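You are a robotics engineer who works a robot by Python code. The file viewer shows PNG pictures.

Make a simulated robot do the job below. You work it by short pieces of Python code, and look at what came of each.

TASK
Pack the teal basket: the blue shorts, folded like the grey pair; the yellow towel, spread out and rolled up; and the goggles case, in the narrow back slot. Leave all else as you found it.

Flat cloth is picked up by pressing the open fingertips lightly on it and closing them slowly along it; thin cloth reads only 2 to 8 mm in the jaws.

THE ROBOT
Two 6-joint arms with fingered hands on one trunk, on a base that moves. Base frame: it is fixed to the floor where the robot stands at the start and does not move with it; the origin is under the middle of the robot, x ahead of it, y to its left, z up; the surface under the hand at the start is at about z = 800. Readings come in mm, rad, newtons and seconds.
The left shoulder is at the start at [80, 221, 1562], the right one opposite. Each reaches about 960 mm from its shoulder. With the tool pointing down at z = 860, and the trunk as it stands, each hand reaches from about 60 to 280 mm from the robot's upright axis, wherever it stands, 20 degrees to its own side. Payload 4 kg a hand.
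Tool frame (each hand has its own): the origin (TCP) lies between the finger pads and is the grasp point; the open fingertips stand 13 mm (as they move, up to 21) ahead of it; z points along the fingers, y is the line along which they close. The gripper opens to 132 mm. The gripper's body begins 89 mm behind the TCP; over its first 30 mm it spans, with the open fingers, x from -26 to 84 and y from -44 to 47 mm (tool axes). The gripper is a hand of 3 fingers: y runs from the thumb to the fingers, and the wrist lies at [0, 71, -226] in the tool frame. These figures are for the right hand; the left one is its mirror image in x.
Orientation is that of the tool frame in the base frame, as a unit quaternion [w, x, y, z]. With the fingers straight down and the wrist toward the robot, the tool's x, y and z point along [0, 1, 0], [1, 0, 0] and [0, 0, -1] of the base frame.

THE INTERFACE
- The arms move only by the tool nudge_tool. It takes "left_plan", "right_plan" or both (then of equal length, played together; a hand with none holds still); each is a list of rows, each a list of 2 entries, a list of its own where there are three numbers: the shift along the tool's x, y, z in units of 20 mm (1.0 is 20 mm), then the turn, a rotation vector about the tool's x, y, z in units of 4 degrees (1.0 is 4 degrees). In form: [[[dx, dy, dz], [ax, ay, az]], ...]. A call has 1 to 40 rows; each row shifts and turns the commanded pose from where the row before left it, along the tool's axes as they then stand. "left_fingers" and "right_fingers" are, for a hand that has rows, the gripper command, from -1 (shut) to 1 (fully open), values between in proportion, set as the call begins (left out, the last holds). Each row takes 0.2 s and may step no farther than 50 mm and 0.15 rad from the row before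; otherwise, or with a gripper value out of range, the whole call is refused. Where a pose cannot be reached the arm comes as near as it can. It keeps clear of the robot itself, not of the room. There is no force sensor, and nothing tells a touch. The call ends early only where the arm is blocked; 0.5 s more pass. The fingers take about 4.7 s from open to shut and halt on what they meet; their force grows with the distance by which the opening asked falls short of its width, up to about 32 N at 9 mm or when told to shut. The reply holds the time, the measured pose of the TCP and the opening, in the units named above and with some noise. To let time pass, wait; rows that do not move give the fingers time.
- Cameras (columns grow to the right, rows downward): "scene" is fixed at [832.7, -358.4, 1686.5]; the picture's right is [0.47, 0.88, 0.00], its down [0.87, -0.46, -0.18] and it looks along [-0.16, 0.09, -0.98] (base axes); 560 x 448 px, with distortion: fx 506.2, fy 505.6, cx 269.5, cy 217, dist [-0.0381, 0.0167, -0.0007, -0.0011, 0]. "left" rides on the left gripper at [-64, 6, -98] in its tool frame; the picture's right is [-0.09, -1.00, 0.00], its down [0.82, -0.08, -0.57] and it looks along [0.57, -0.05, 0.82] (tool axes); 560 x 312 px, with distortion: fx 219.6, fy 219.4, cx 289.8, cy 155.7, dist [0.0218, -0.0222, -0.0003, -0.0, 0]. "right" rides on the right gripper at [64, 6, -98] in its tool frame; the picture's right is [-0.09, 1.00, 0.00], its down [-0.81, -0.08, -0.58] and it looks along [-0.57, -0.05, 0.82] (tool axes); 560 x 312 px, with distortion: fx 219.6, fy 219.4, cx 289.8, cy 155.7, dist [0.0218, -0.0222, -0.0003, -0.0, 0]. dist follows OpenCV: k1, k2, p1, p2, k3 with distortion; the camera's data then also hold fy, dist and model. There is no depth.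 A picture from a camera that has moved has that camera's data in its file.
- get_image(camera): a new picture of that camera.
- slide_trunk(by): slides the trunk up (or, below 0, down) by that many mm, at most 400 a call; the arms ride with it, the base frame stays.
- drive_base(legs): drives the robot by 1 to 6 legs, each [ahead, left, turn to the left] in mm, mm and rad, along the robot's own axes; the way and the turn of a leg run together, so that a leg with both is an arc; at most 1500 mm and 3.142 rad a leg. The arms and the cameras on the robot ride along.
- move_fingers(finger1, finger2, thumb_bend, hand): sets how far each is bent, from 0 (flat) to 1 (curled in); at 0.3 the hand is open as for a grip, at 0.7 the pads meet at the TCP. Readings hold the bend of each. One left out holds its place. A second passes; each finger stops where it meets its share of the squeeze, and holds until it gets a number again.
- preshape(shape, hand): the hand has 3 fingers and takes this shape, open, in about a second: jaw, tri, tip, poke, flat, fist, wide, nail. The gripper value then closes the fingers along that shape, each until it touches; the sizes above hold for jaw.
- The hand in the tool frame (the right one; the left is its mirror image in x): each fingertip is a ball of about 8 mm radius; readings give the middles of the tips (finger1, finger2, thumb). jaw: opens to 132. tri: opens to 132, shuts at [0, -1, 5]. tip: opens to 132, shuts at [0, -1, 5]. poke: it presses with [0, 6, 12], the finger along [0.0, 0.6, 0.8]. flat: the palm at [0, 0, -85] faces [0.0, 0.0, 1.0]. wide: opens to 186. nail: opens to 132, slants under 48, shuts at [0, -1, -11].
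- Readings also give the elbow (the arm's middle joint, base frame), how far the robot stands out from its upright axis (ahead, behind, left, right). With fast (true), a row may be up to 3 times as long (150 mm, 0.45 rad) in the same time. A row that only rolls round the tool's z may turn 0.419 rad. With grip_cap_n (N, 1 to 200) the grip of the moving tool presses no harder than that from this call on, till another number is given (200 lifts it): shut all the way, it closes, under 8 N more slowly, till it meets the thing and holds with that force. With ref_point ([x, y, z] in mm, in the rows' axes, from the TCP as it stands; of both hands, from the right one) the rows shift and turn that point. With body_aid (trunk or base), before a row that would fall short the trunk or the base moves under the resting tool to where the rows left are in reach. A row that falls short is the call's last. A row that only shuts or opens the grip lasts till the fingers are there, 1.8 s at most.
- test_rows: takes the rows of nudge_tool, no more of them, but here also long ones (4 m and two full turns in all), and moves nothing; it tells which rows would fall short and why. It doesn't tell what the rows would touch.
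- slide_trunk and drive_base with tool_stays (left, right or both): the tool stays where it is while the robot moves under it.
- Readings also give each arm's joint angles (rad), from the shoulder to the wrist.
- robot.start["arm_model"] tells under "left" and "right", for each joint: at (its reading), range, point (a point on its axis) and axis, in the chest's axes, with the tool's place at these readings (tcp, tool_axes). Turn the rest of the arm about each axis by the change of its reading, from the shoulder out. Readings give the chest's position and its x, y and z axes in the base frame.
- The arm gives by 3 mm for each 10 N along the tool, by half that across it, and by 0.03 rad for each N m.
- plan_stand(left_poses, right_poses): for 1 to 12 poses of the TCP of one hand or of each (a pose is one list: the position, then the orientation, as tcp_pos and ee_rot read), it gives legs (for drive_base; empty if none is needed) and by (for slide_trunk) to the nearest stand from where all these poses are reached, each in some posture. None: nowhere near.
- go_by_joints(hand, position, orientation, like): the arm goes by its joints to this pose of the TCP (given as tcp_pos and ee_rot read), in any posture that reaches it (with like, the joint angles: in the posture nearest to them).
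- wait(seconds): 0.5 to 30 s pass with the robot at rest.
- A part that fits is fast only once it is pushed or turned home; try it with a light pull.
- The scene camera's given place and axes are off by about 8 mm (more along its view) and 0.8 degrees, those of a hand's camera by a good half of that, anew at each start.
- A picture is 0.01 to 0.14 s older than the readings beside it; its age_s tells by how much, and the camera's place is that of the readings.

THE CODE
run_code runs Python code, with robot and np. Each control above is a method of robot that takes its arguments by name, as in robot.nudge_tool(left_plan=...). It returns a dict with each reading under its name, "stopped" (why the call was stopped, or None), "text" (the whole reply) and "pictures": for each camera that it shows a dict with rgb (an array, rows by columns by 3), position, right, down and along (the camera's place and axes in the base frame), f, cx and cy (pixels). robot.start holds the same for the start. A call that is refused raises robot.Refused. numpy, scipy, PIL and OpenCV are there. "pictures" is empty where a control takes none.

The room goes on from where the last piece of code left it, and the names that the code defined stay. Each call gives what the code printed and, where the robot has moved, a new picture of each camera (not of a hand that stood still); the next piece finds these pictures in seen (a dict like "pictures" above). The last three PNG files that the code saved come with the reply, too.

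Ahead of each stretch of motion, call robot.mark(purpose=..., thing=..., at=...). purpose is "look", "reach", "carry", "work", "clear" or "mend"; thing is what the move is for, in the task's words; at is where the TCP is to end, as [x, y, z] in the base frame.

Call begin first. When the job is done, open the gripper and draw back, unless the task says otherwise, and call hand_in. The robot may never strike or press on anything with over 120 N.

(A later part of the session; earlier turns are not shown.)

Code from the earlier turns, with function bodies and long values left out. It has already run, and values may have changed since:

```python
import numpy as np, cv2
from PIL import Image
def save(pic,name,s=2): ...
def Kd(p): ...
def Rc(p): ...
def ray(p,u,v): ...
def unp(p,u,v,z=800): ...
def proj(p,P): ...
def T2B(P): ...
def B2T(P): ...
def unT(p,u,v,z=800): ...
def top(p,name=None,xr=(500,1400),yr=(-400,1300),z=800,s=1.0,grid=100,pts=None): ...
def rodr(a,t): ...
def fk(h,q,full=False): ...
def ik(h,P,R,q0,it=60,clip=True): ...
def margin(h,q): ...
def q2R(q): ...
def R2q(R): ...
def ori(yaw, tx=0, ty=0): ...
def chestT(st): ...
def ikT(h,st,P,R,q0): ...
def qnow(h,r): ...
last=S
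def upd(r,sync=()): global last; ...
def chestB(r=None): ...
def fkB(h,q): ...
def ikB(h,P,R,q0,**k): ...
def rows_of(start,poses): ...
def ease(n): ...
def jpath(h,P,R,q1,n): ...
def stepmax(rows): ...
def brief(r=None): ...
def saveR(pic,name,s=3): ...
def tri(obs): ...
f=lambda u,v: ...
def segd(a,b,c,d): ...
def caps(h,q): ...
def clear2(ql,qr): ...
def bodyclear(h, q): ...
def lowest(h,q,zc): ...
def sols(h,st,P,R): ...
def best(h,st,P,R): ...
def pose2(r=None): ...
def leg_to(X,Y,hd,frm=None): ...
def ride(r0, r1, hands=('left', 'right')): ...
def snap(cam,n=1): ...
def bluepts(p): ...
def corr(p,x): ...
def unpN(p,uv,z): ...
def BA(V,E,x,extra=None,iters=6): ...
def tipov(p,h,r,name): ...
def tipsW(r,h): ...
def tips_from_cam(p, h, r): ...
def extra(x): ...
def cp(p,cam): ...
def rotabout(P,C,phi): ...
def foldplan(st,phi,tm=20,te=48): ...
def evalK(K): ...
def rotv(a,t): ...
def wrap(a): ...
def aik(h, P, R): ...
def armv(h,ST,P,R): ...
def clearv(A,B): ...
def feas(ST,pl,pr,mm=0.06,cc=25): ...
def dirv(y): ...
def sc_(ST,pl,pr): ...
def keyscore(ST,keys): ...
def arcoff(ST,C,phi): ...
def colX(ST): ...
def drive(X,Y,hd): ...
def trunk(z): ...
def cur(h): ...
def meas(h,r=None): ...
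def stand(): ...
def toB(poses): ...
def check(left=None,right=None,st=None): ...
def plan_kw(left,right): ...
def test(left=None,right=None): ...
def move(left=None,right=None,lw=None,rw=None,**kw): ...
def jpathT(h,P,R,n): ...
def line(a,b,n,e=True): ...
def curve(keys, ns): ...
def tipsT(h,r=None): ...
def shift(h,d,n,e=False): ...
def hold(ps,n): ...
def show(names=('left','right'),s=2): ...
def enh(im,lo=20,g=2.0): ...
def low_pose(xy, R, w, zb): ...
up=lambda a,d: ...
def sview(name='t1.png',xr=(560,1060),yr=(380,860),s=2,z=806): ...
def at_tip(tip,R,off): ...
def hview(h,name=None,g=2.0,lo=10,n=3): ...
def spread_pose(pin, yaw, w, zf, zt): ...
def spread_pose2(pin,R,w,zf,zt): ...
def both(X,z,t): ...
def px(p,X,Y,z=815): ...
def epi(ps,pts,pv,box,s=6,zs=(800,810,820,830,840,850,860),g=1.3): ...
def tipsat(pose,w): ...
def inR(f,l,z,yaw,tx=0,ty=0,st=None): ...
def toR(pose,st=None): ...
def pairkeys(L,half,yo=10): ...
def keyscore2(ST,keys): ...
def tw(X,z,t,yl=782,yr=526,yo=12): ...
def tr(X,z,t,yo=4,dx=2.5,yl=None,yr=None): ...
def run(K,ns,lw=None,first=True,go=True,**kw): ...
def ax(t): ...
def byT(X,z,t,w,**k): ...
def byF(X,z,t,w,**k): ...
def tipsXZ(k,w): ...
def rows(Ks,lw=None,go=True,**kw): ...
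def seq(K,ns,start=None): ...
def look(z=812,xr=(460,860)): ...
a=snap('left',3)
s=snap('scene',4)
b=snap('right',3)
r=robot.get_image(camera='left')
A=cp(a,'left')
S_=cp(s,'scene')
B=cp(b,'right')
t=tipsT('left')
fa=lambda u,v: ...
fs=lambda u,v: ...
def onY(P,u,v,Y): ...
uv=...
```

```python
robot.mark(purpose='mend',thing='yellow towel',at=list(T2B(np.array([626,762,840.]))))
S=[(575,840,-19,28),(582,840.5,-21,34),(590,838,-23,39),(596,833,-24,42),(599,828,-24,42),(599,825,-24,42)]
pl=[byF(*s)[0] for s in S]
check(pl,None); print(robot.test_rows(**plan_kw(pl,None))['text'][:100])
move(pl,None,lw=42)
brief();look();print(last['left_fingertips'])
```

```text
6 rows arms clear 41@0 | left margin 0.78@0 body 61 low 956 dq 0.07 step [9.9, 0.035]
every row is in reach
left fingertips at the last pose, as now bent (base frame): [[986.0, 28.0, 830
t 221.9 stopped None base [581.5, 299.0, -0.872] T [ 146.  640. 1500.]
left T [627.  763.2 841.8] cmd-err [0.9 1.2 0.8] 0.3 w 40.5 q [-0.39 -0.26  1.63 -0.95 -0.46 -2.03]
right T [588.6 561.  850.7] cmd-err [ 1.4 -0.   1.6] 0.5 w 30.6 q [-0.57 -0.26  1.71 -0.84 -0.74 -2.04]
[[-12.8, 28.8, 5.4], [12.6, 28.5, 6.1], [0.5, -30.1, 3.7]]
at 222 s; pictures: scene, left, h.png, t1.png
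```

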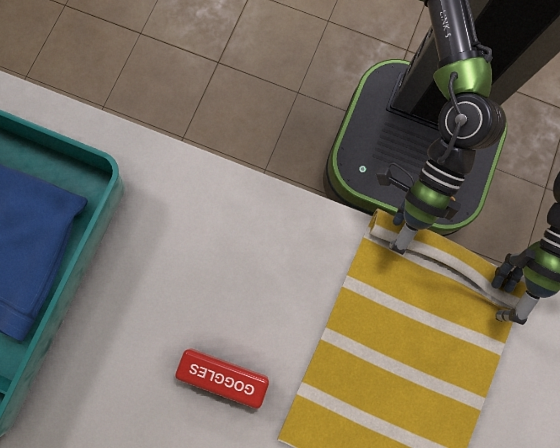

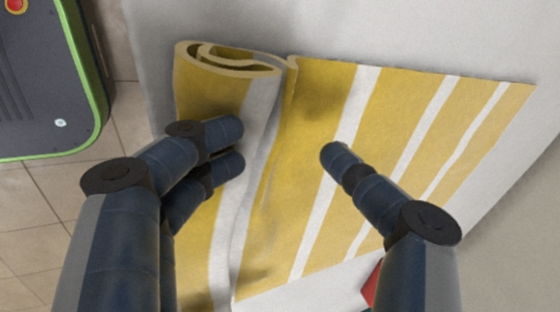

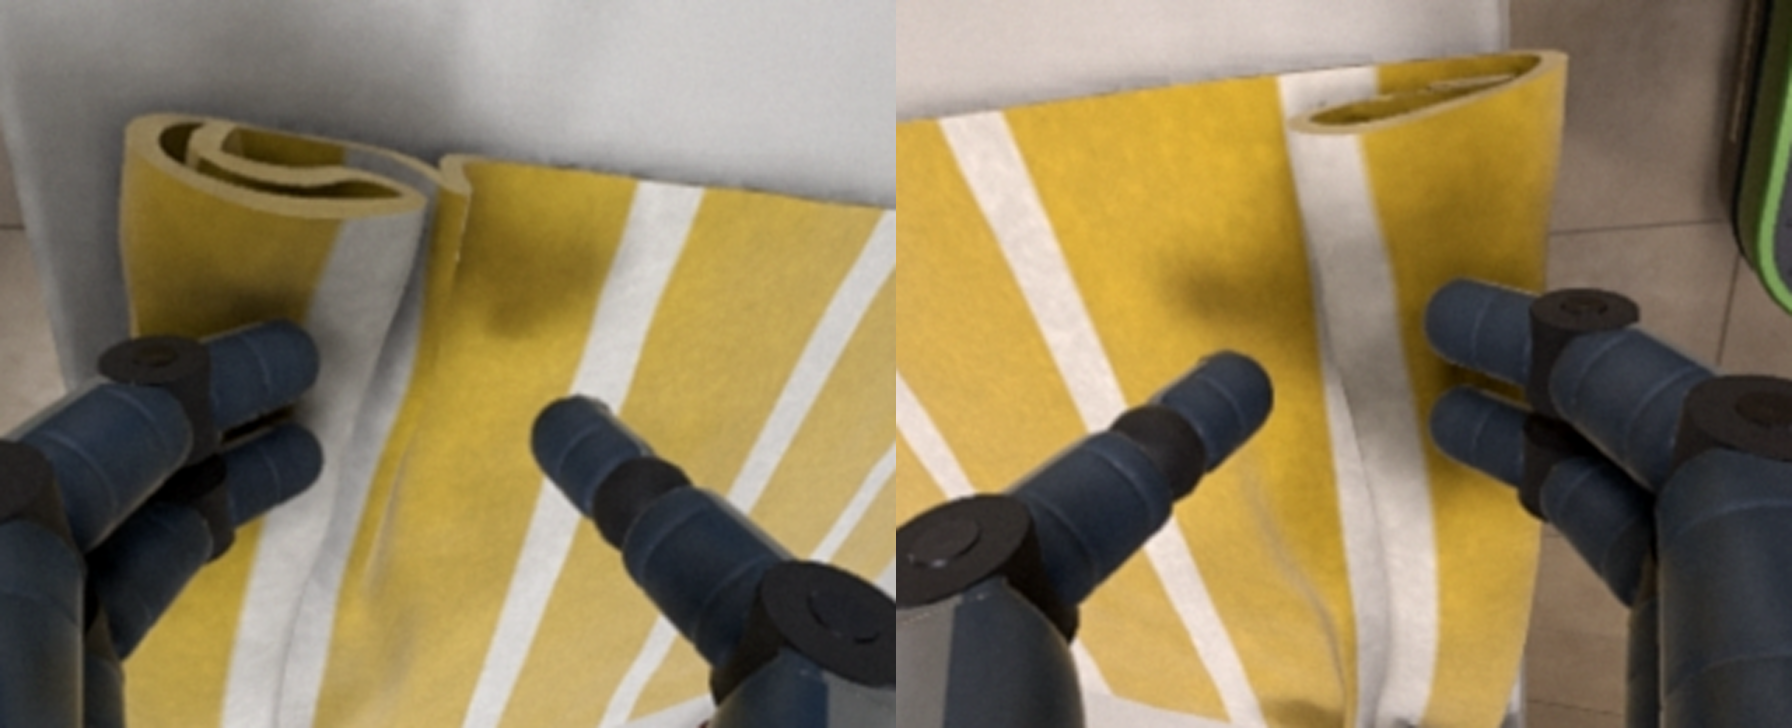

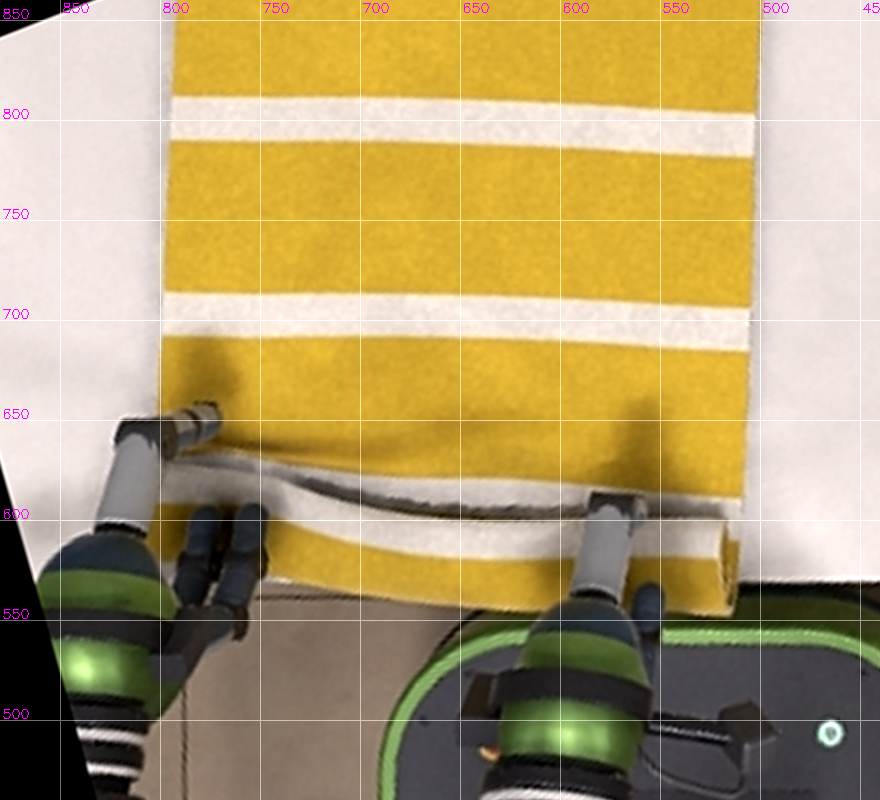

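```python
robot.mark(purpose='mend',thing='yellow towel',at=list(T2B(np.array([590,762,858.]))))
S=[(599,821,-24,42),(596,819.5,-24,42),(588,819.5,-24,42),(579,819.5,-24,42),(572,819.5,-24,42),(571,820,-24,42),(571,828,-25,42),(568,838,-27,42)]
pl=[byF(*s)[0] for s in S]
check(pl,None); print(robot.test_rows(**plan_kw(pl,None))['text'][:30])
move(pl,None)
brief();look();print(last['left_fingertips'])
```

```text
8 rows arms clear 50@0 | left margin 0.79@7 body 57 low 950 dq 0.07 step [11.4, 0.035]
every row is in reach
left fin
t 223.9 stopped None base [581.5, 299.0, -0.872] T [ 145.  641. 1500.]
left T [594.5 763.3 856.5] cmd-err [0.3 1.3 1.2] 0.5 w 41.8 q [-0.46 -0.37  1.72 -1.13 -0.49 -1.83]
right T [588.2 561.2 851. ] cmd-err [1.1 0.2 1.9] 0.5 w 30.6 q [-0.57 -0.26  1.71 -0.84 -0.74 -2.04]
[[-12.1, 28.7, 6.4], [12.1, 30.4, 5.2], [0.5, -30.1, 3.7]]
at 224 s; pictures: scene, left, h.png, t1.png
```

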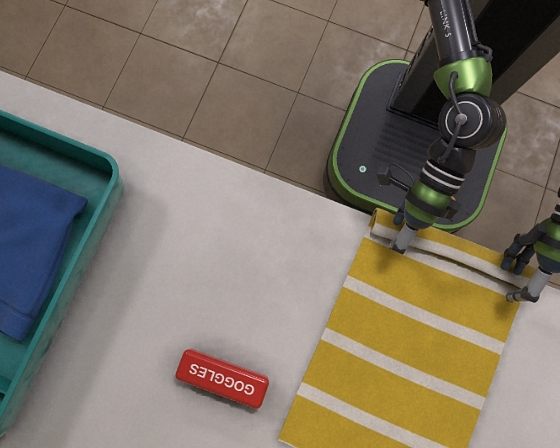

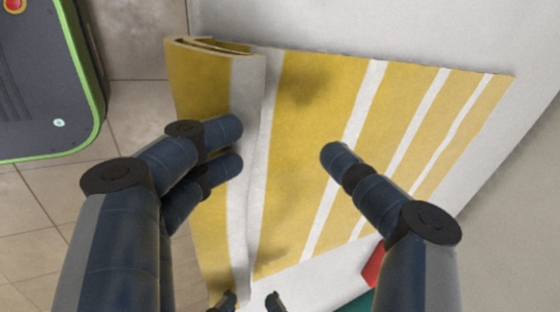

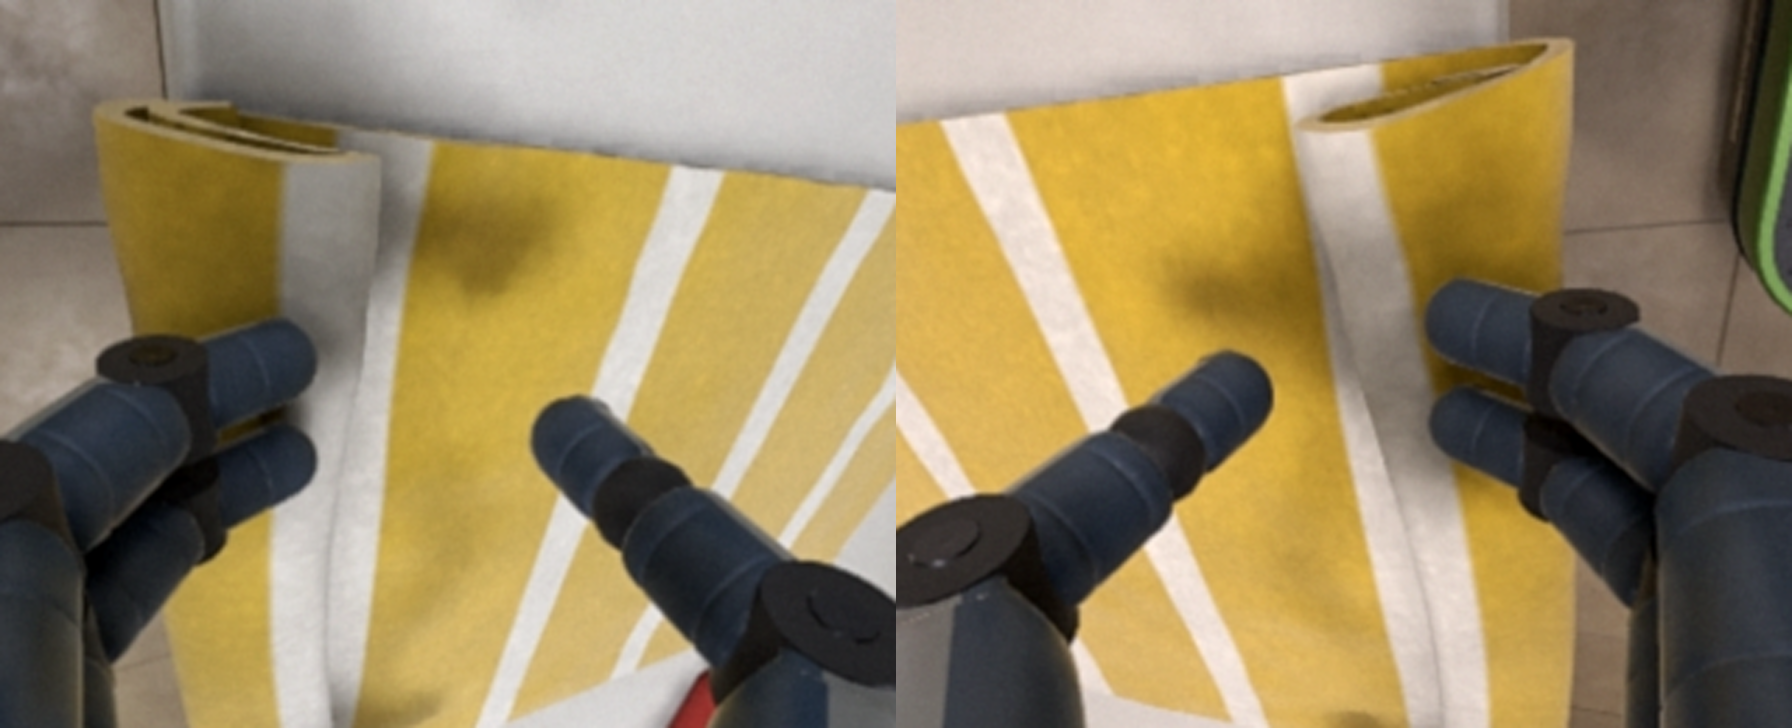

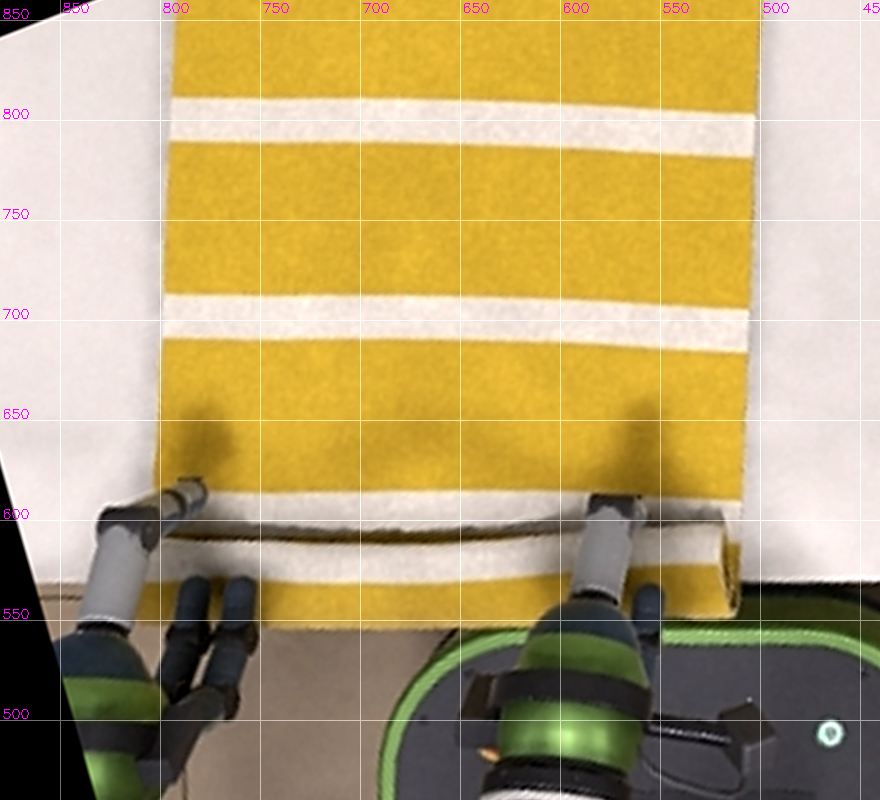

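```python
robot.mark(purpose='reach',thing='yellow towel',at=list(T2B(np.array([557,662,812.]))))
D=dict(dx=0)
K=[byF(545,841,-38,42,**D),byF(530,822,-50,42,**D),byT(569,846,-57,42,**D),byT(571,826,-58,42,**D)]
for k in K: print(tipsXZ(k,42))
K=[byF(548,841,-37,42,**D),byF(531,822,-50,42,**D),byF(531,796,-56,42,**D),byF(535,780,-58,42,**D),byT(571,822,-58,42,**D)]
for k in K: print(tipsXZ(k,42))
r=run(K,[3,2,2,1,2],lw=42)
brief();look()
```

```text
([545.0, 841.0], [591.0, 878.0])
([530.0, 822.0], [567.0, 868.0])
([538.0, 796.0], [569.0, 846.0])
([540.0, 776.0], [571.0, 826.0])
([548.0, 841.0], [595.0, 877.0])
([531.0, 822.0], [568.0, 868.0])
([531.0, 796.0], [563.0, 845.0])
([535.0, 780.0], [566.0, 830.0])
([540.0, 772.0], [571.0, 822.0])
10 rows arms clear 26@9 | left margin 0.55@9 body 48 low 796 dq 0.27 step [15.9, 0.113] | right margin 0.48@9 body 40 low 796 dq 0.25 step [15.9, 0.116]
t 226.5 stopped None base [581.5, 299.0, -0.872] T [ 145.  640. 1500.]
left T [552.3 763.1 799.2] cmd-err [0.4 1.1 0.6] 0.4 w 42.0 q [-0.8  -0.29  1.06 -2.24 -1.2  -0.55]
right T [552.7 560.7 800.4] cmd-err [ 0.8 -0.3  1.8] 0.4 w 42.4 q [-0.98 -0.21  1.01 -2.06 -1.3  -0.61]
at 227 s; pictures: scene, right, left, h.png, t1.png
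```

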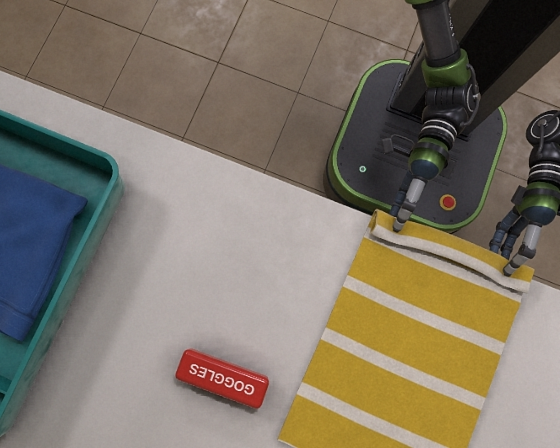

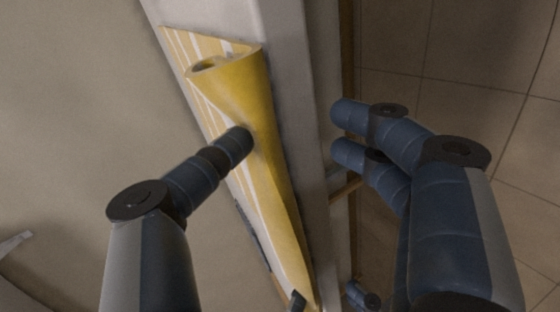

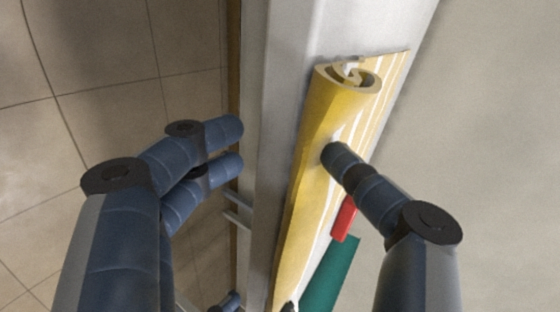

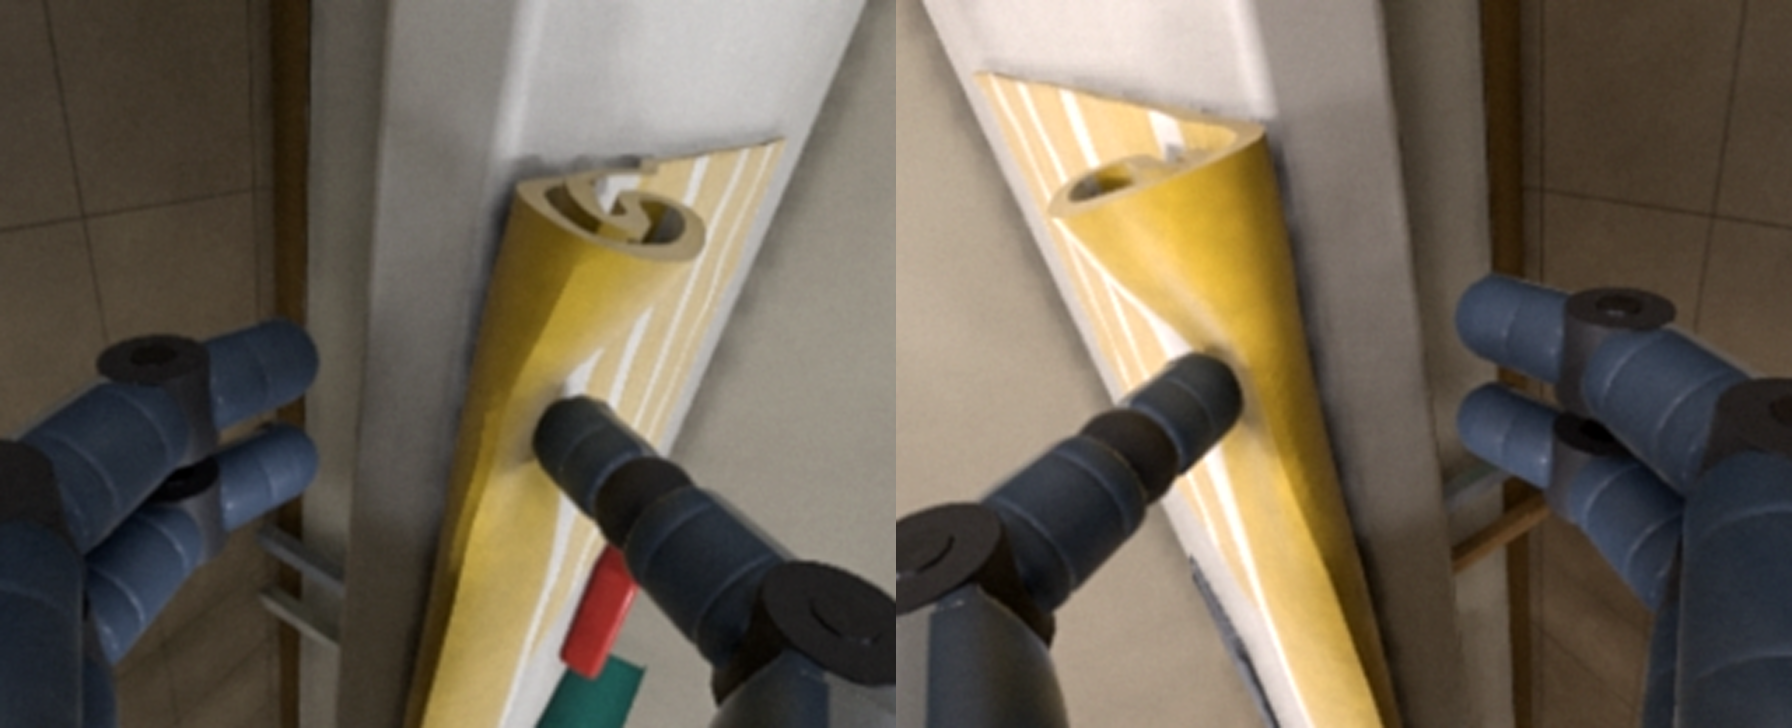

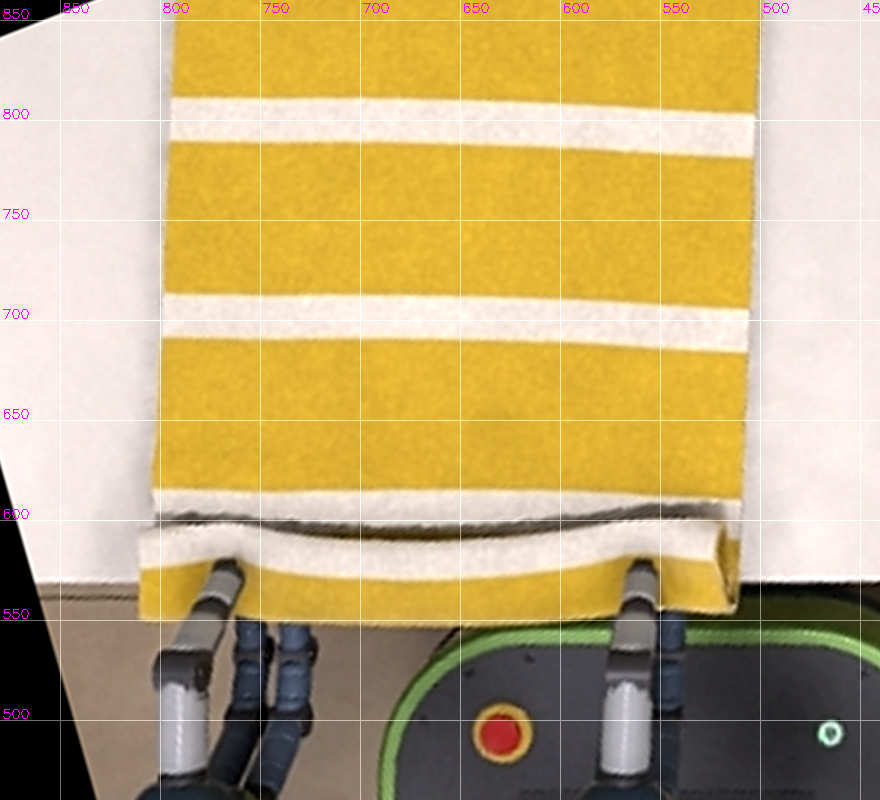

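```python
Ks=[byT(X,821,-58,w,**D) for X,w in zip((569,567,566,565.5,565.5,565.5,565.5,565.5),(36.4,30.8,25.2,19.6,14,9,8,8))]
rows(Ks,lw=0,grip_cap_n=12)
brief();look();print(last['left_fingertips'],last['right_fingertips'])
```

```text
8 rows arms clear 27@0 | left margin 0.56@0 body 52 low 797 dq 0.02 step [2.8, 0.0] | right margin 0.49@0 body 40 low 797 dq 0.02 step [2.8, 0.0]
t 228.7 stopped None base [581.5, 299.1, -0.872] T [ 144.  641. 1500.]
left T [554.2 763.6 812.4] cmd-err [-1.2  1.6  0.4] 0.1 w 2.9 q [-0.78 -0.32  1.15 -2.24 -1.16 -0.58]
right T [555.6 560.8 813.2] cmd-err [ 0.2 -0.2  1.2] 0.3 w 3.4 q [-0.96 -0.24  1.09 -2.06 -1.26 -0.65]
[[-12.6, 7.7, 6.4], [11.4, 8.3, 5.3], [-0.3, -17.4, 4.6]] [[12.2, 8.4, 6.7], [-12.2, 9.6, 4.4], [-0.1, -14.3, 5.0]]
at 229 s; pictures: scene, right, left, h.png, t1.png
```

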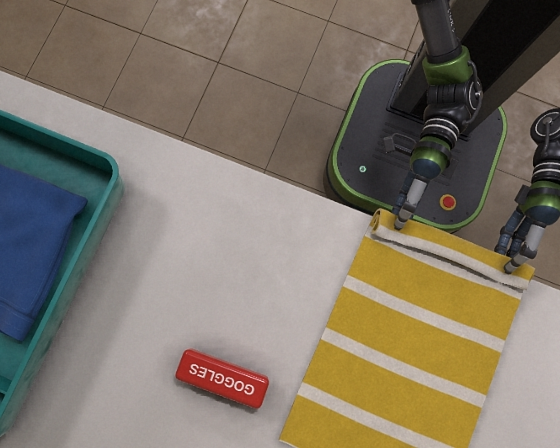

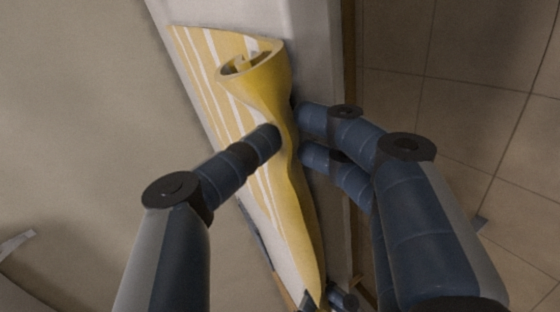

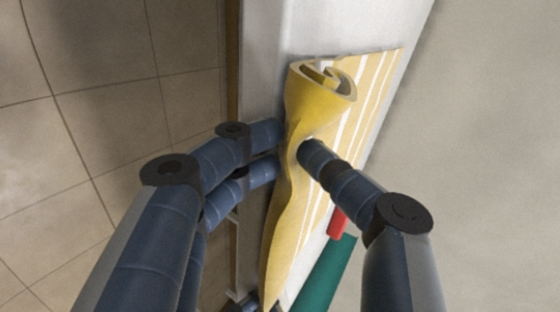

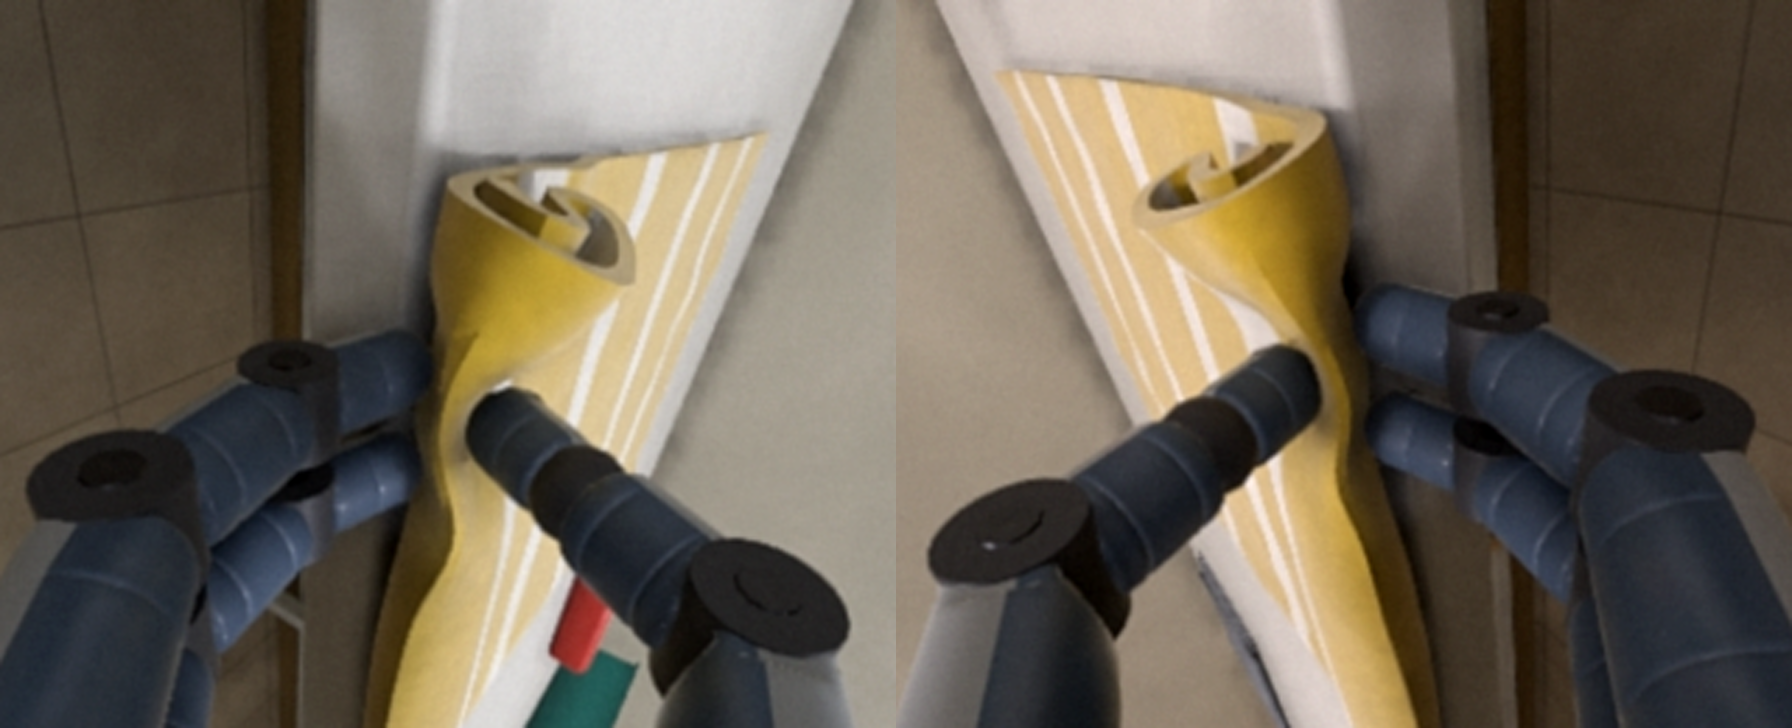

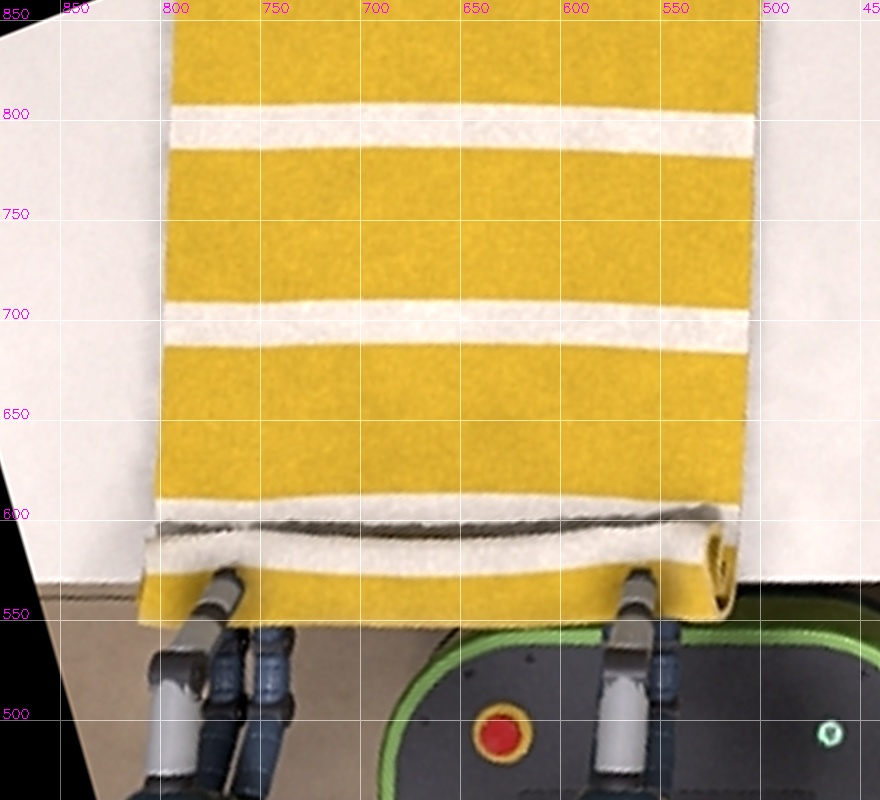

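```python
robot.mark(purpose='work',thing='yellow towel',at=list(T2B(np.array([582,662,833.]))))
D=dict(dx=1)
K=[byT(552,828,-30,10,**D),byT(548,834,0,10,**D),byT(558,838,22,10,**D),byT(576,833,35,10,**D),byT(589,821,40,10,**D)]
run(K,[4,4,3,2,3])
brief();look()
```

```text
16 rows arms clear 17@15 | left margin 0.12@15 body 54 low 840 dq 0.38 step [10.4, 0.131] | right margin 0.27@15 body 48 low 840 dq 0.27 step [10.4, 0.131]
t 232.7 stopped None base [581.5, 299.0, -0.872] T [ 147.  640. 1500.]
left T [582.  763.1 834. ] cmd-err [0.3 1.1 1.1] 0.3 w 3.4 q [-0.22  0.24  1.18 -0.03 -1.42 -2.88]
right T [581.2 560.4 834.4] cmd-err [ 1.5 -0.6  1.5] 0.4 w 2.9 q [-0.32  0.28  1.13 -0.06 -1.42 -2.74]
at 233 s; pictures: scene, right, left, h.png, t1.png
```

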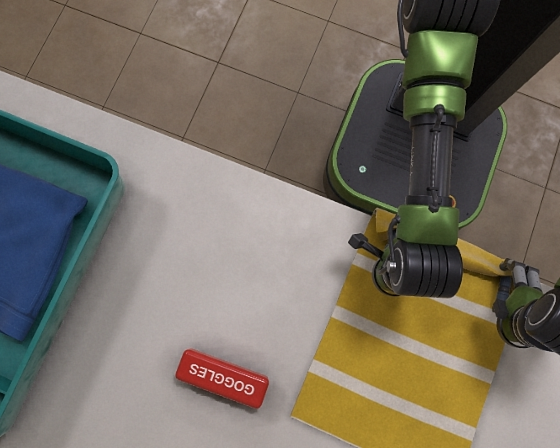

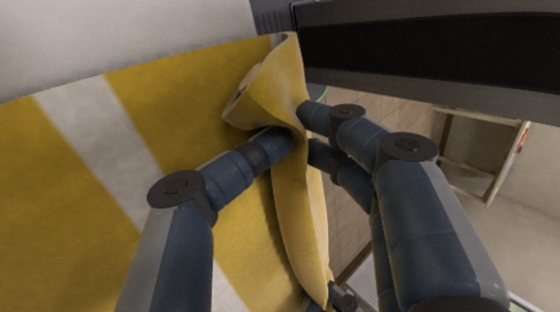

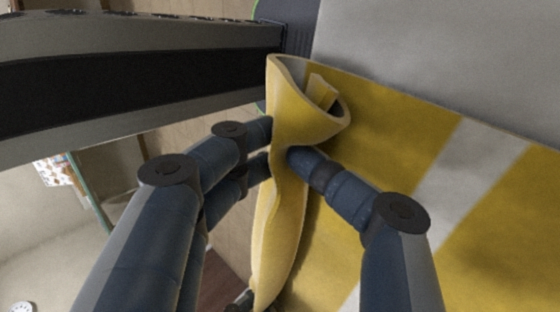

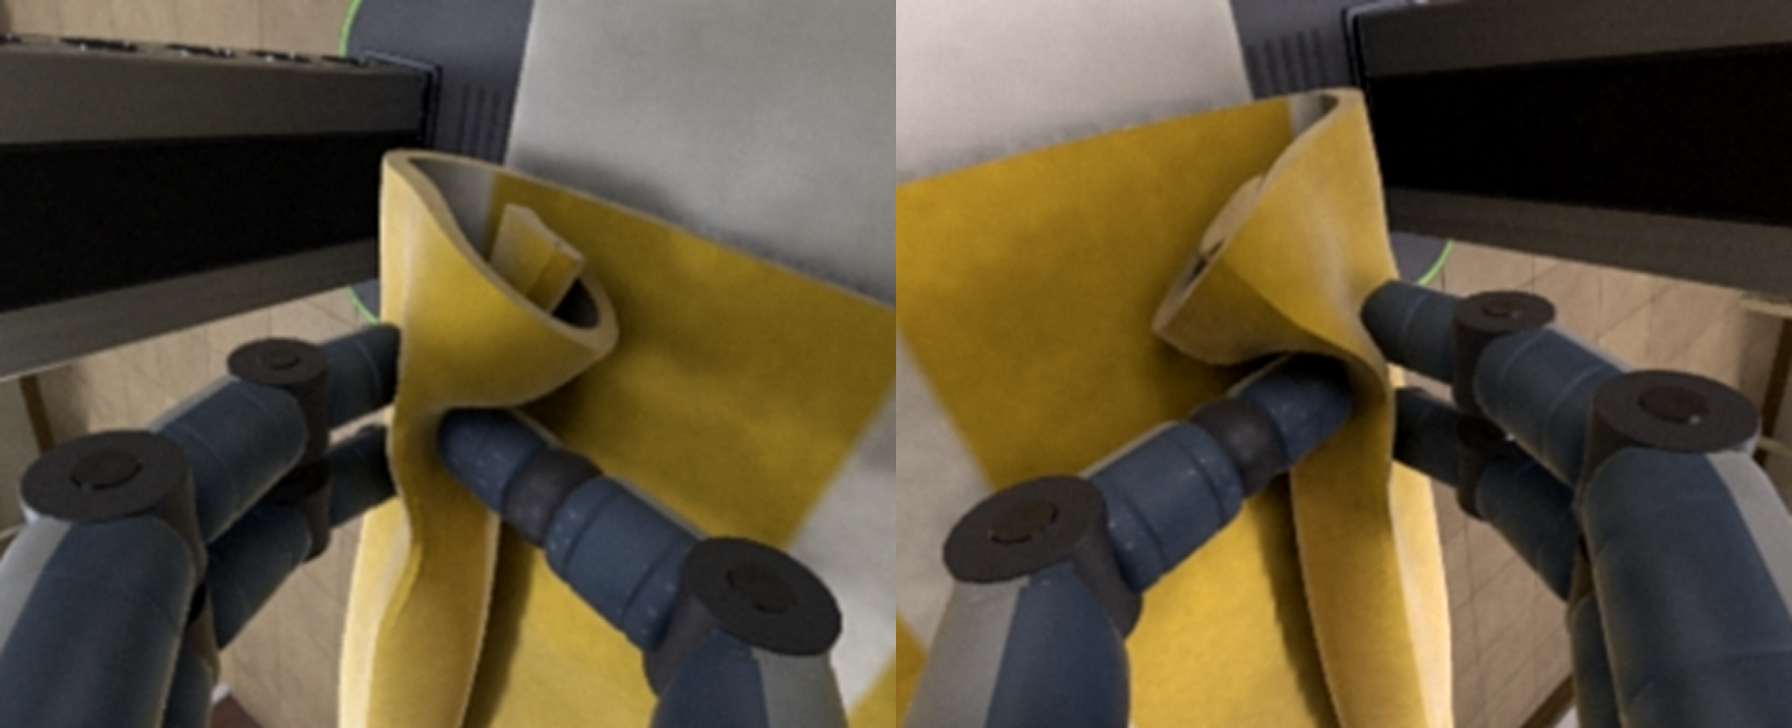

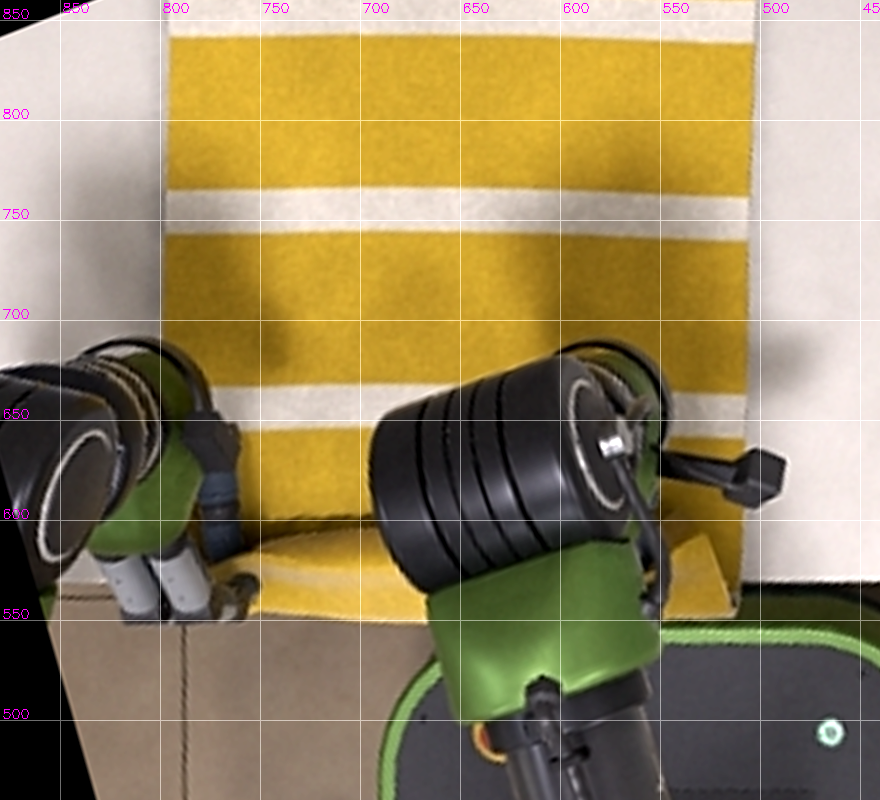

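```python
robot.mark(purpose='work',thing='yellow towel',at=list(T2B(np.array([625,662,836.]))))
S=[(573,836.5,33,12),(576,835.5,26,18),(579,834,20,22)]
Ks=[byF(*s,**D) for s in S]
for k,s in zip(Ks,S): print(s,tipsXZ(k,s[3]))
rows(Ks,lw=22)
brief()
if min(last['left_gripper_width'],last['right_gripper_width'])>15:
    S=[(585,833,13,27),(592,832,6,33),(599,831,0,38),(604,831,-5,42)]
    Ks=[byF(*s,**D) for s in S]
    rows(Ks,lw=42);brief()
look();print(last['left_fingertips'],last['right_fingertips'])
```

```text
(573, 836.5, 33, 12) ([573.0, 836.0], [598.0, 821.0])
(576, 835.5, 26, 18) ([576.0, 835.0], [608.0, 821.0])
(579, 834, 20, 22) ([579.0, 834.0], [616.0, 821.0])
3 rows arms clear 18@0 | left margin 0.14@0 body 81 low 998 dq 0.10 step [6.5, 0.122] | right margin 0.29@0 body 79 low 998 dq 0.10 step [6.5, 0.122]
t 234.6 stopped None base [581.5, 299.0, -0.872] T [ 147.  640. 1500.]
left T [599.7 763.4 832. ] cmd-err [0.3 1.4 0.2] 0.4 w 22.6 q [-0.25  0.05  1.46 -0.12 -1.18 -2.82]
right T [598.7 561.  833.3] cmd-err [1.2 0.  1.5] 0.5 w 22.0 q [-0.37  0.09  1.42 -0.19 -1.21 -2.65]
4 rows arms clear 20@0 | left margin 0.22@0 body 57 low 994 dq 0.12 step [10.0, 0.122] | right margin 0.41@0 body 53 low 994 dq 0.10 step [10.0, 0.122]
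t 236.4 stopped None base [581.5, 299.0, -0.872] T [ 146.  640. 1500.]
left T [632.7 763.  839. ] cmd-err [-0.8  1.   0.9] 0.4 w 42.4 q [-0.3  -0.12  1.61 -0.35 -0.76 -2.63]
right T [632.  560.7 839.3] cmd-err [ 0.6 -0.3  1.2] 0.3 w 41.6 q [-0.44 -0.07  1.56 -0.49 -0.84 -2.41]
[[-11.8, 29.1, 4.9], [11.6, 30.0, 4.9], [-0.2, -30.7, 3.7]] [[12.0, 29.4, 4.9], [-12.6, 29.6, 4.8], [0.0, -30.0, 3.9]]
at 236 s; pictures: scene, right, left, h.png, t1.png
```

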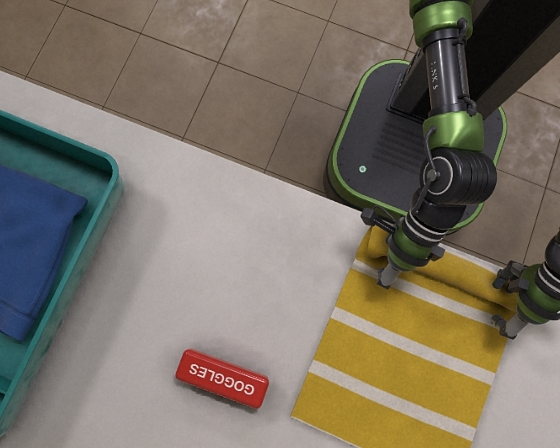

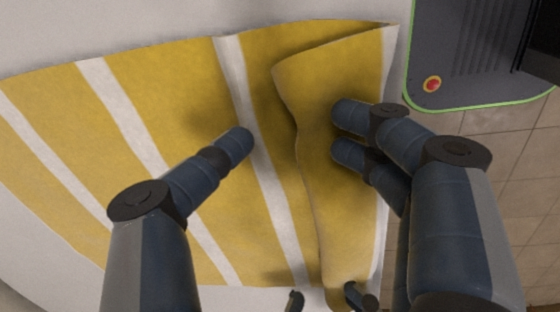

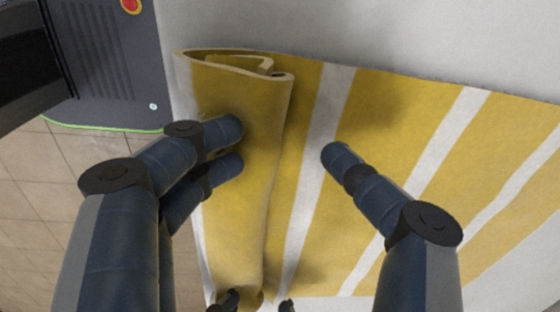

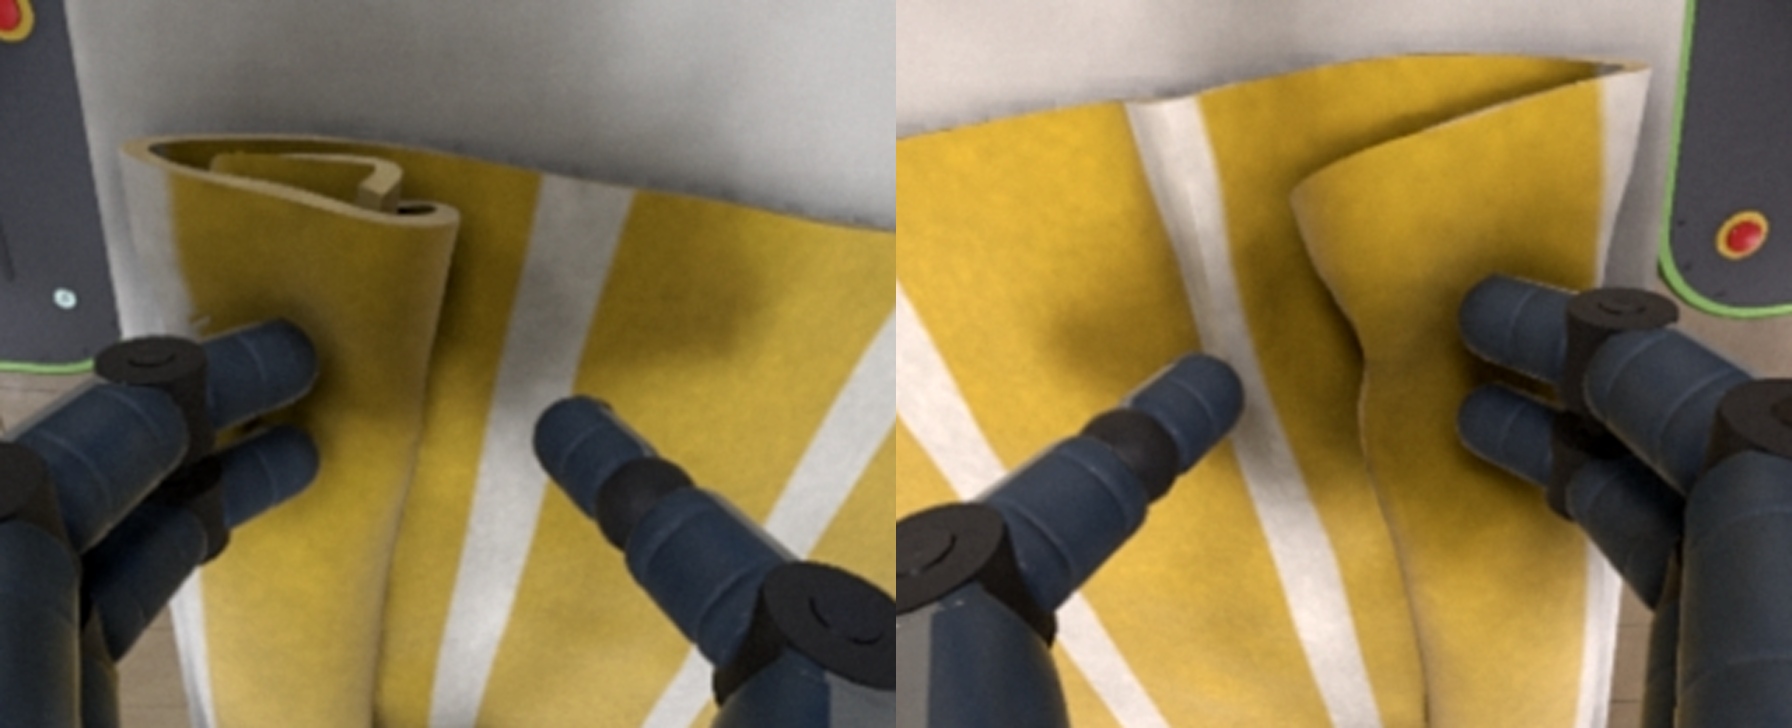

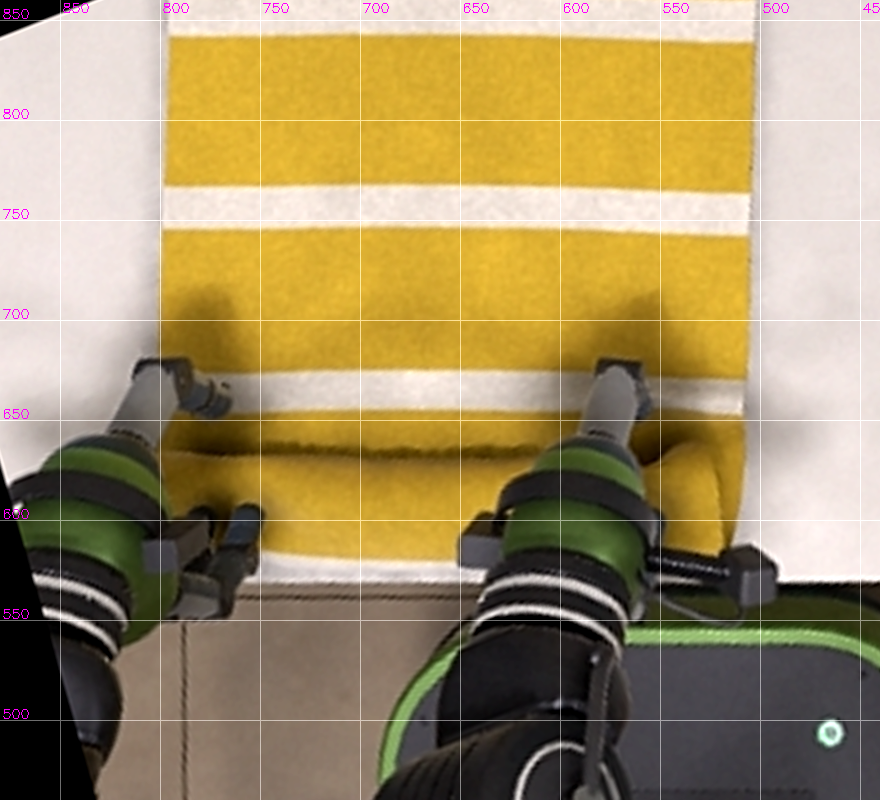

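```python
robot.mark(purpose='work',thing='yellow towel',at=list(T2B(np.array([598,662,850.]))))
S=[(599,831,-7,42),(591,831,-10,42),(583,831.5,-13,42),(576,832,-16,42),(573,832.5,-19,42)]
Ks=[byF(*s,**D) for s in S]
rows(Ks);brief()
look()
```

```text
5 rows arms clear 26@0 | left margin 0.41@0 body 57 low 974 dq 0.12 step [8.8, 0.052] | right margin 0.66@0 body 53 low 974 dq 0.10 step [8.8, 0.052]
t 237.9 stopped None base [581.5, 299.0, -0.872] T [ 146.  640. 1500.]
left T [599.7 763.2 846.3] cmd-err [-0.2  1.2  0. ] 0.2 w 42.4 q [-0.4  -0.3   1.71 -0.76 -0.55 -2.21]
right T [599.3 560.1 847.2] cmd-err [ 1.4 -0.9  0.9] 0.5 w 41.8 q [-0.56 -0.25  1.67 -0.89 -0.7  -1.99]
at 238 s; pictures: scene, right, left, h.png, t1.png
```

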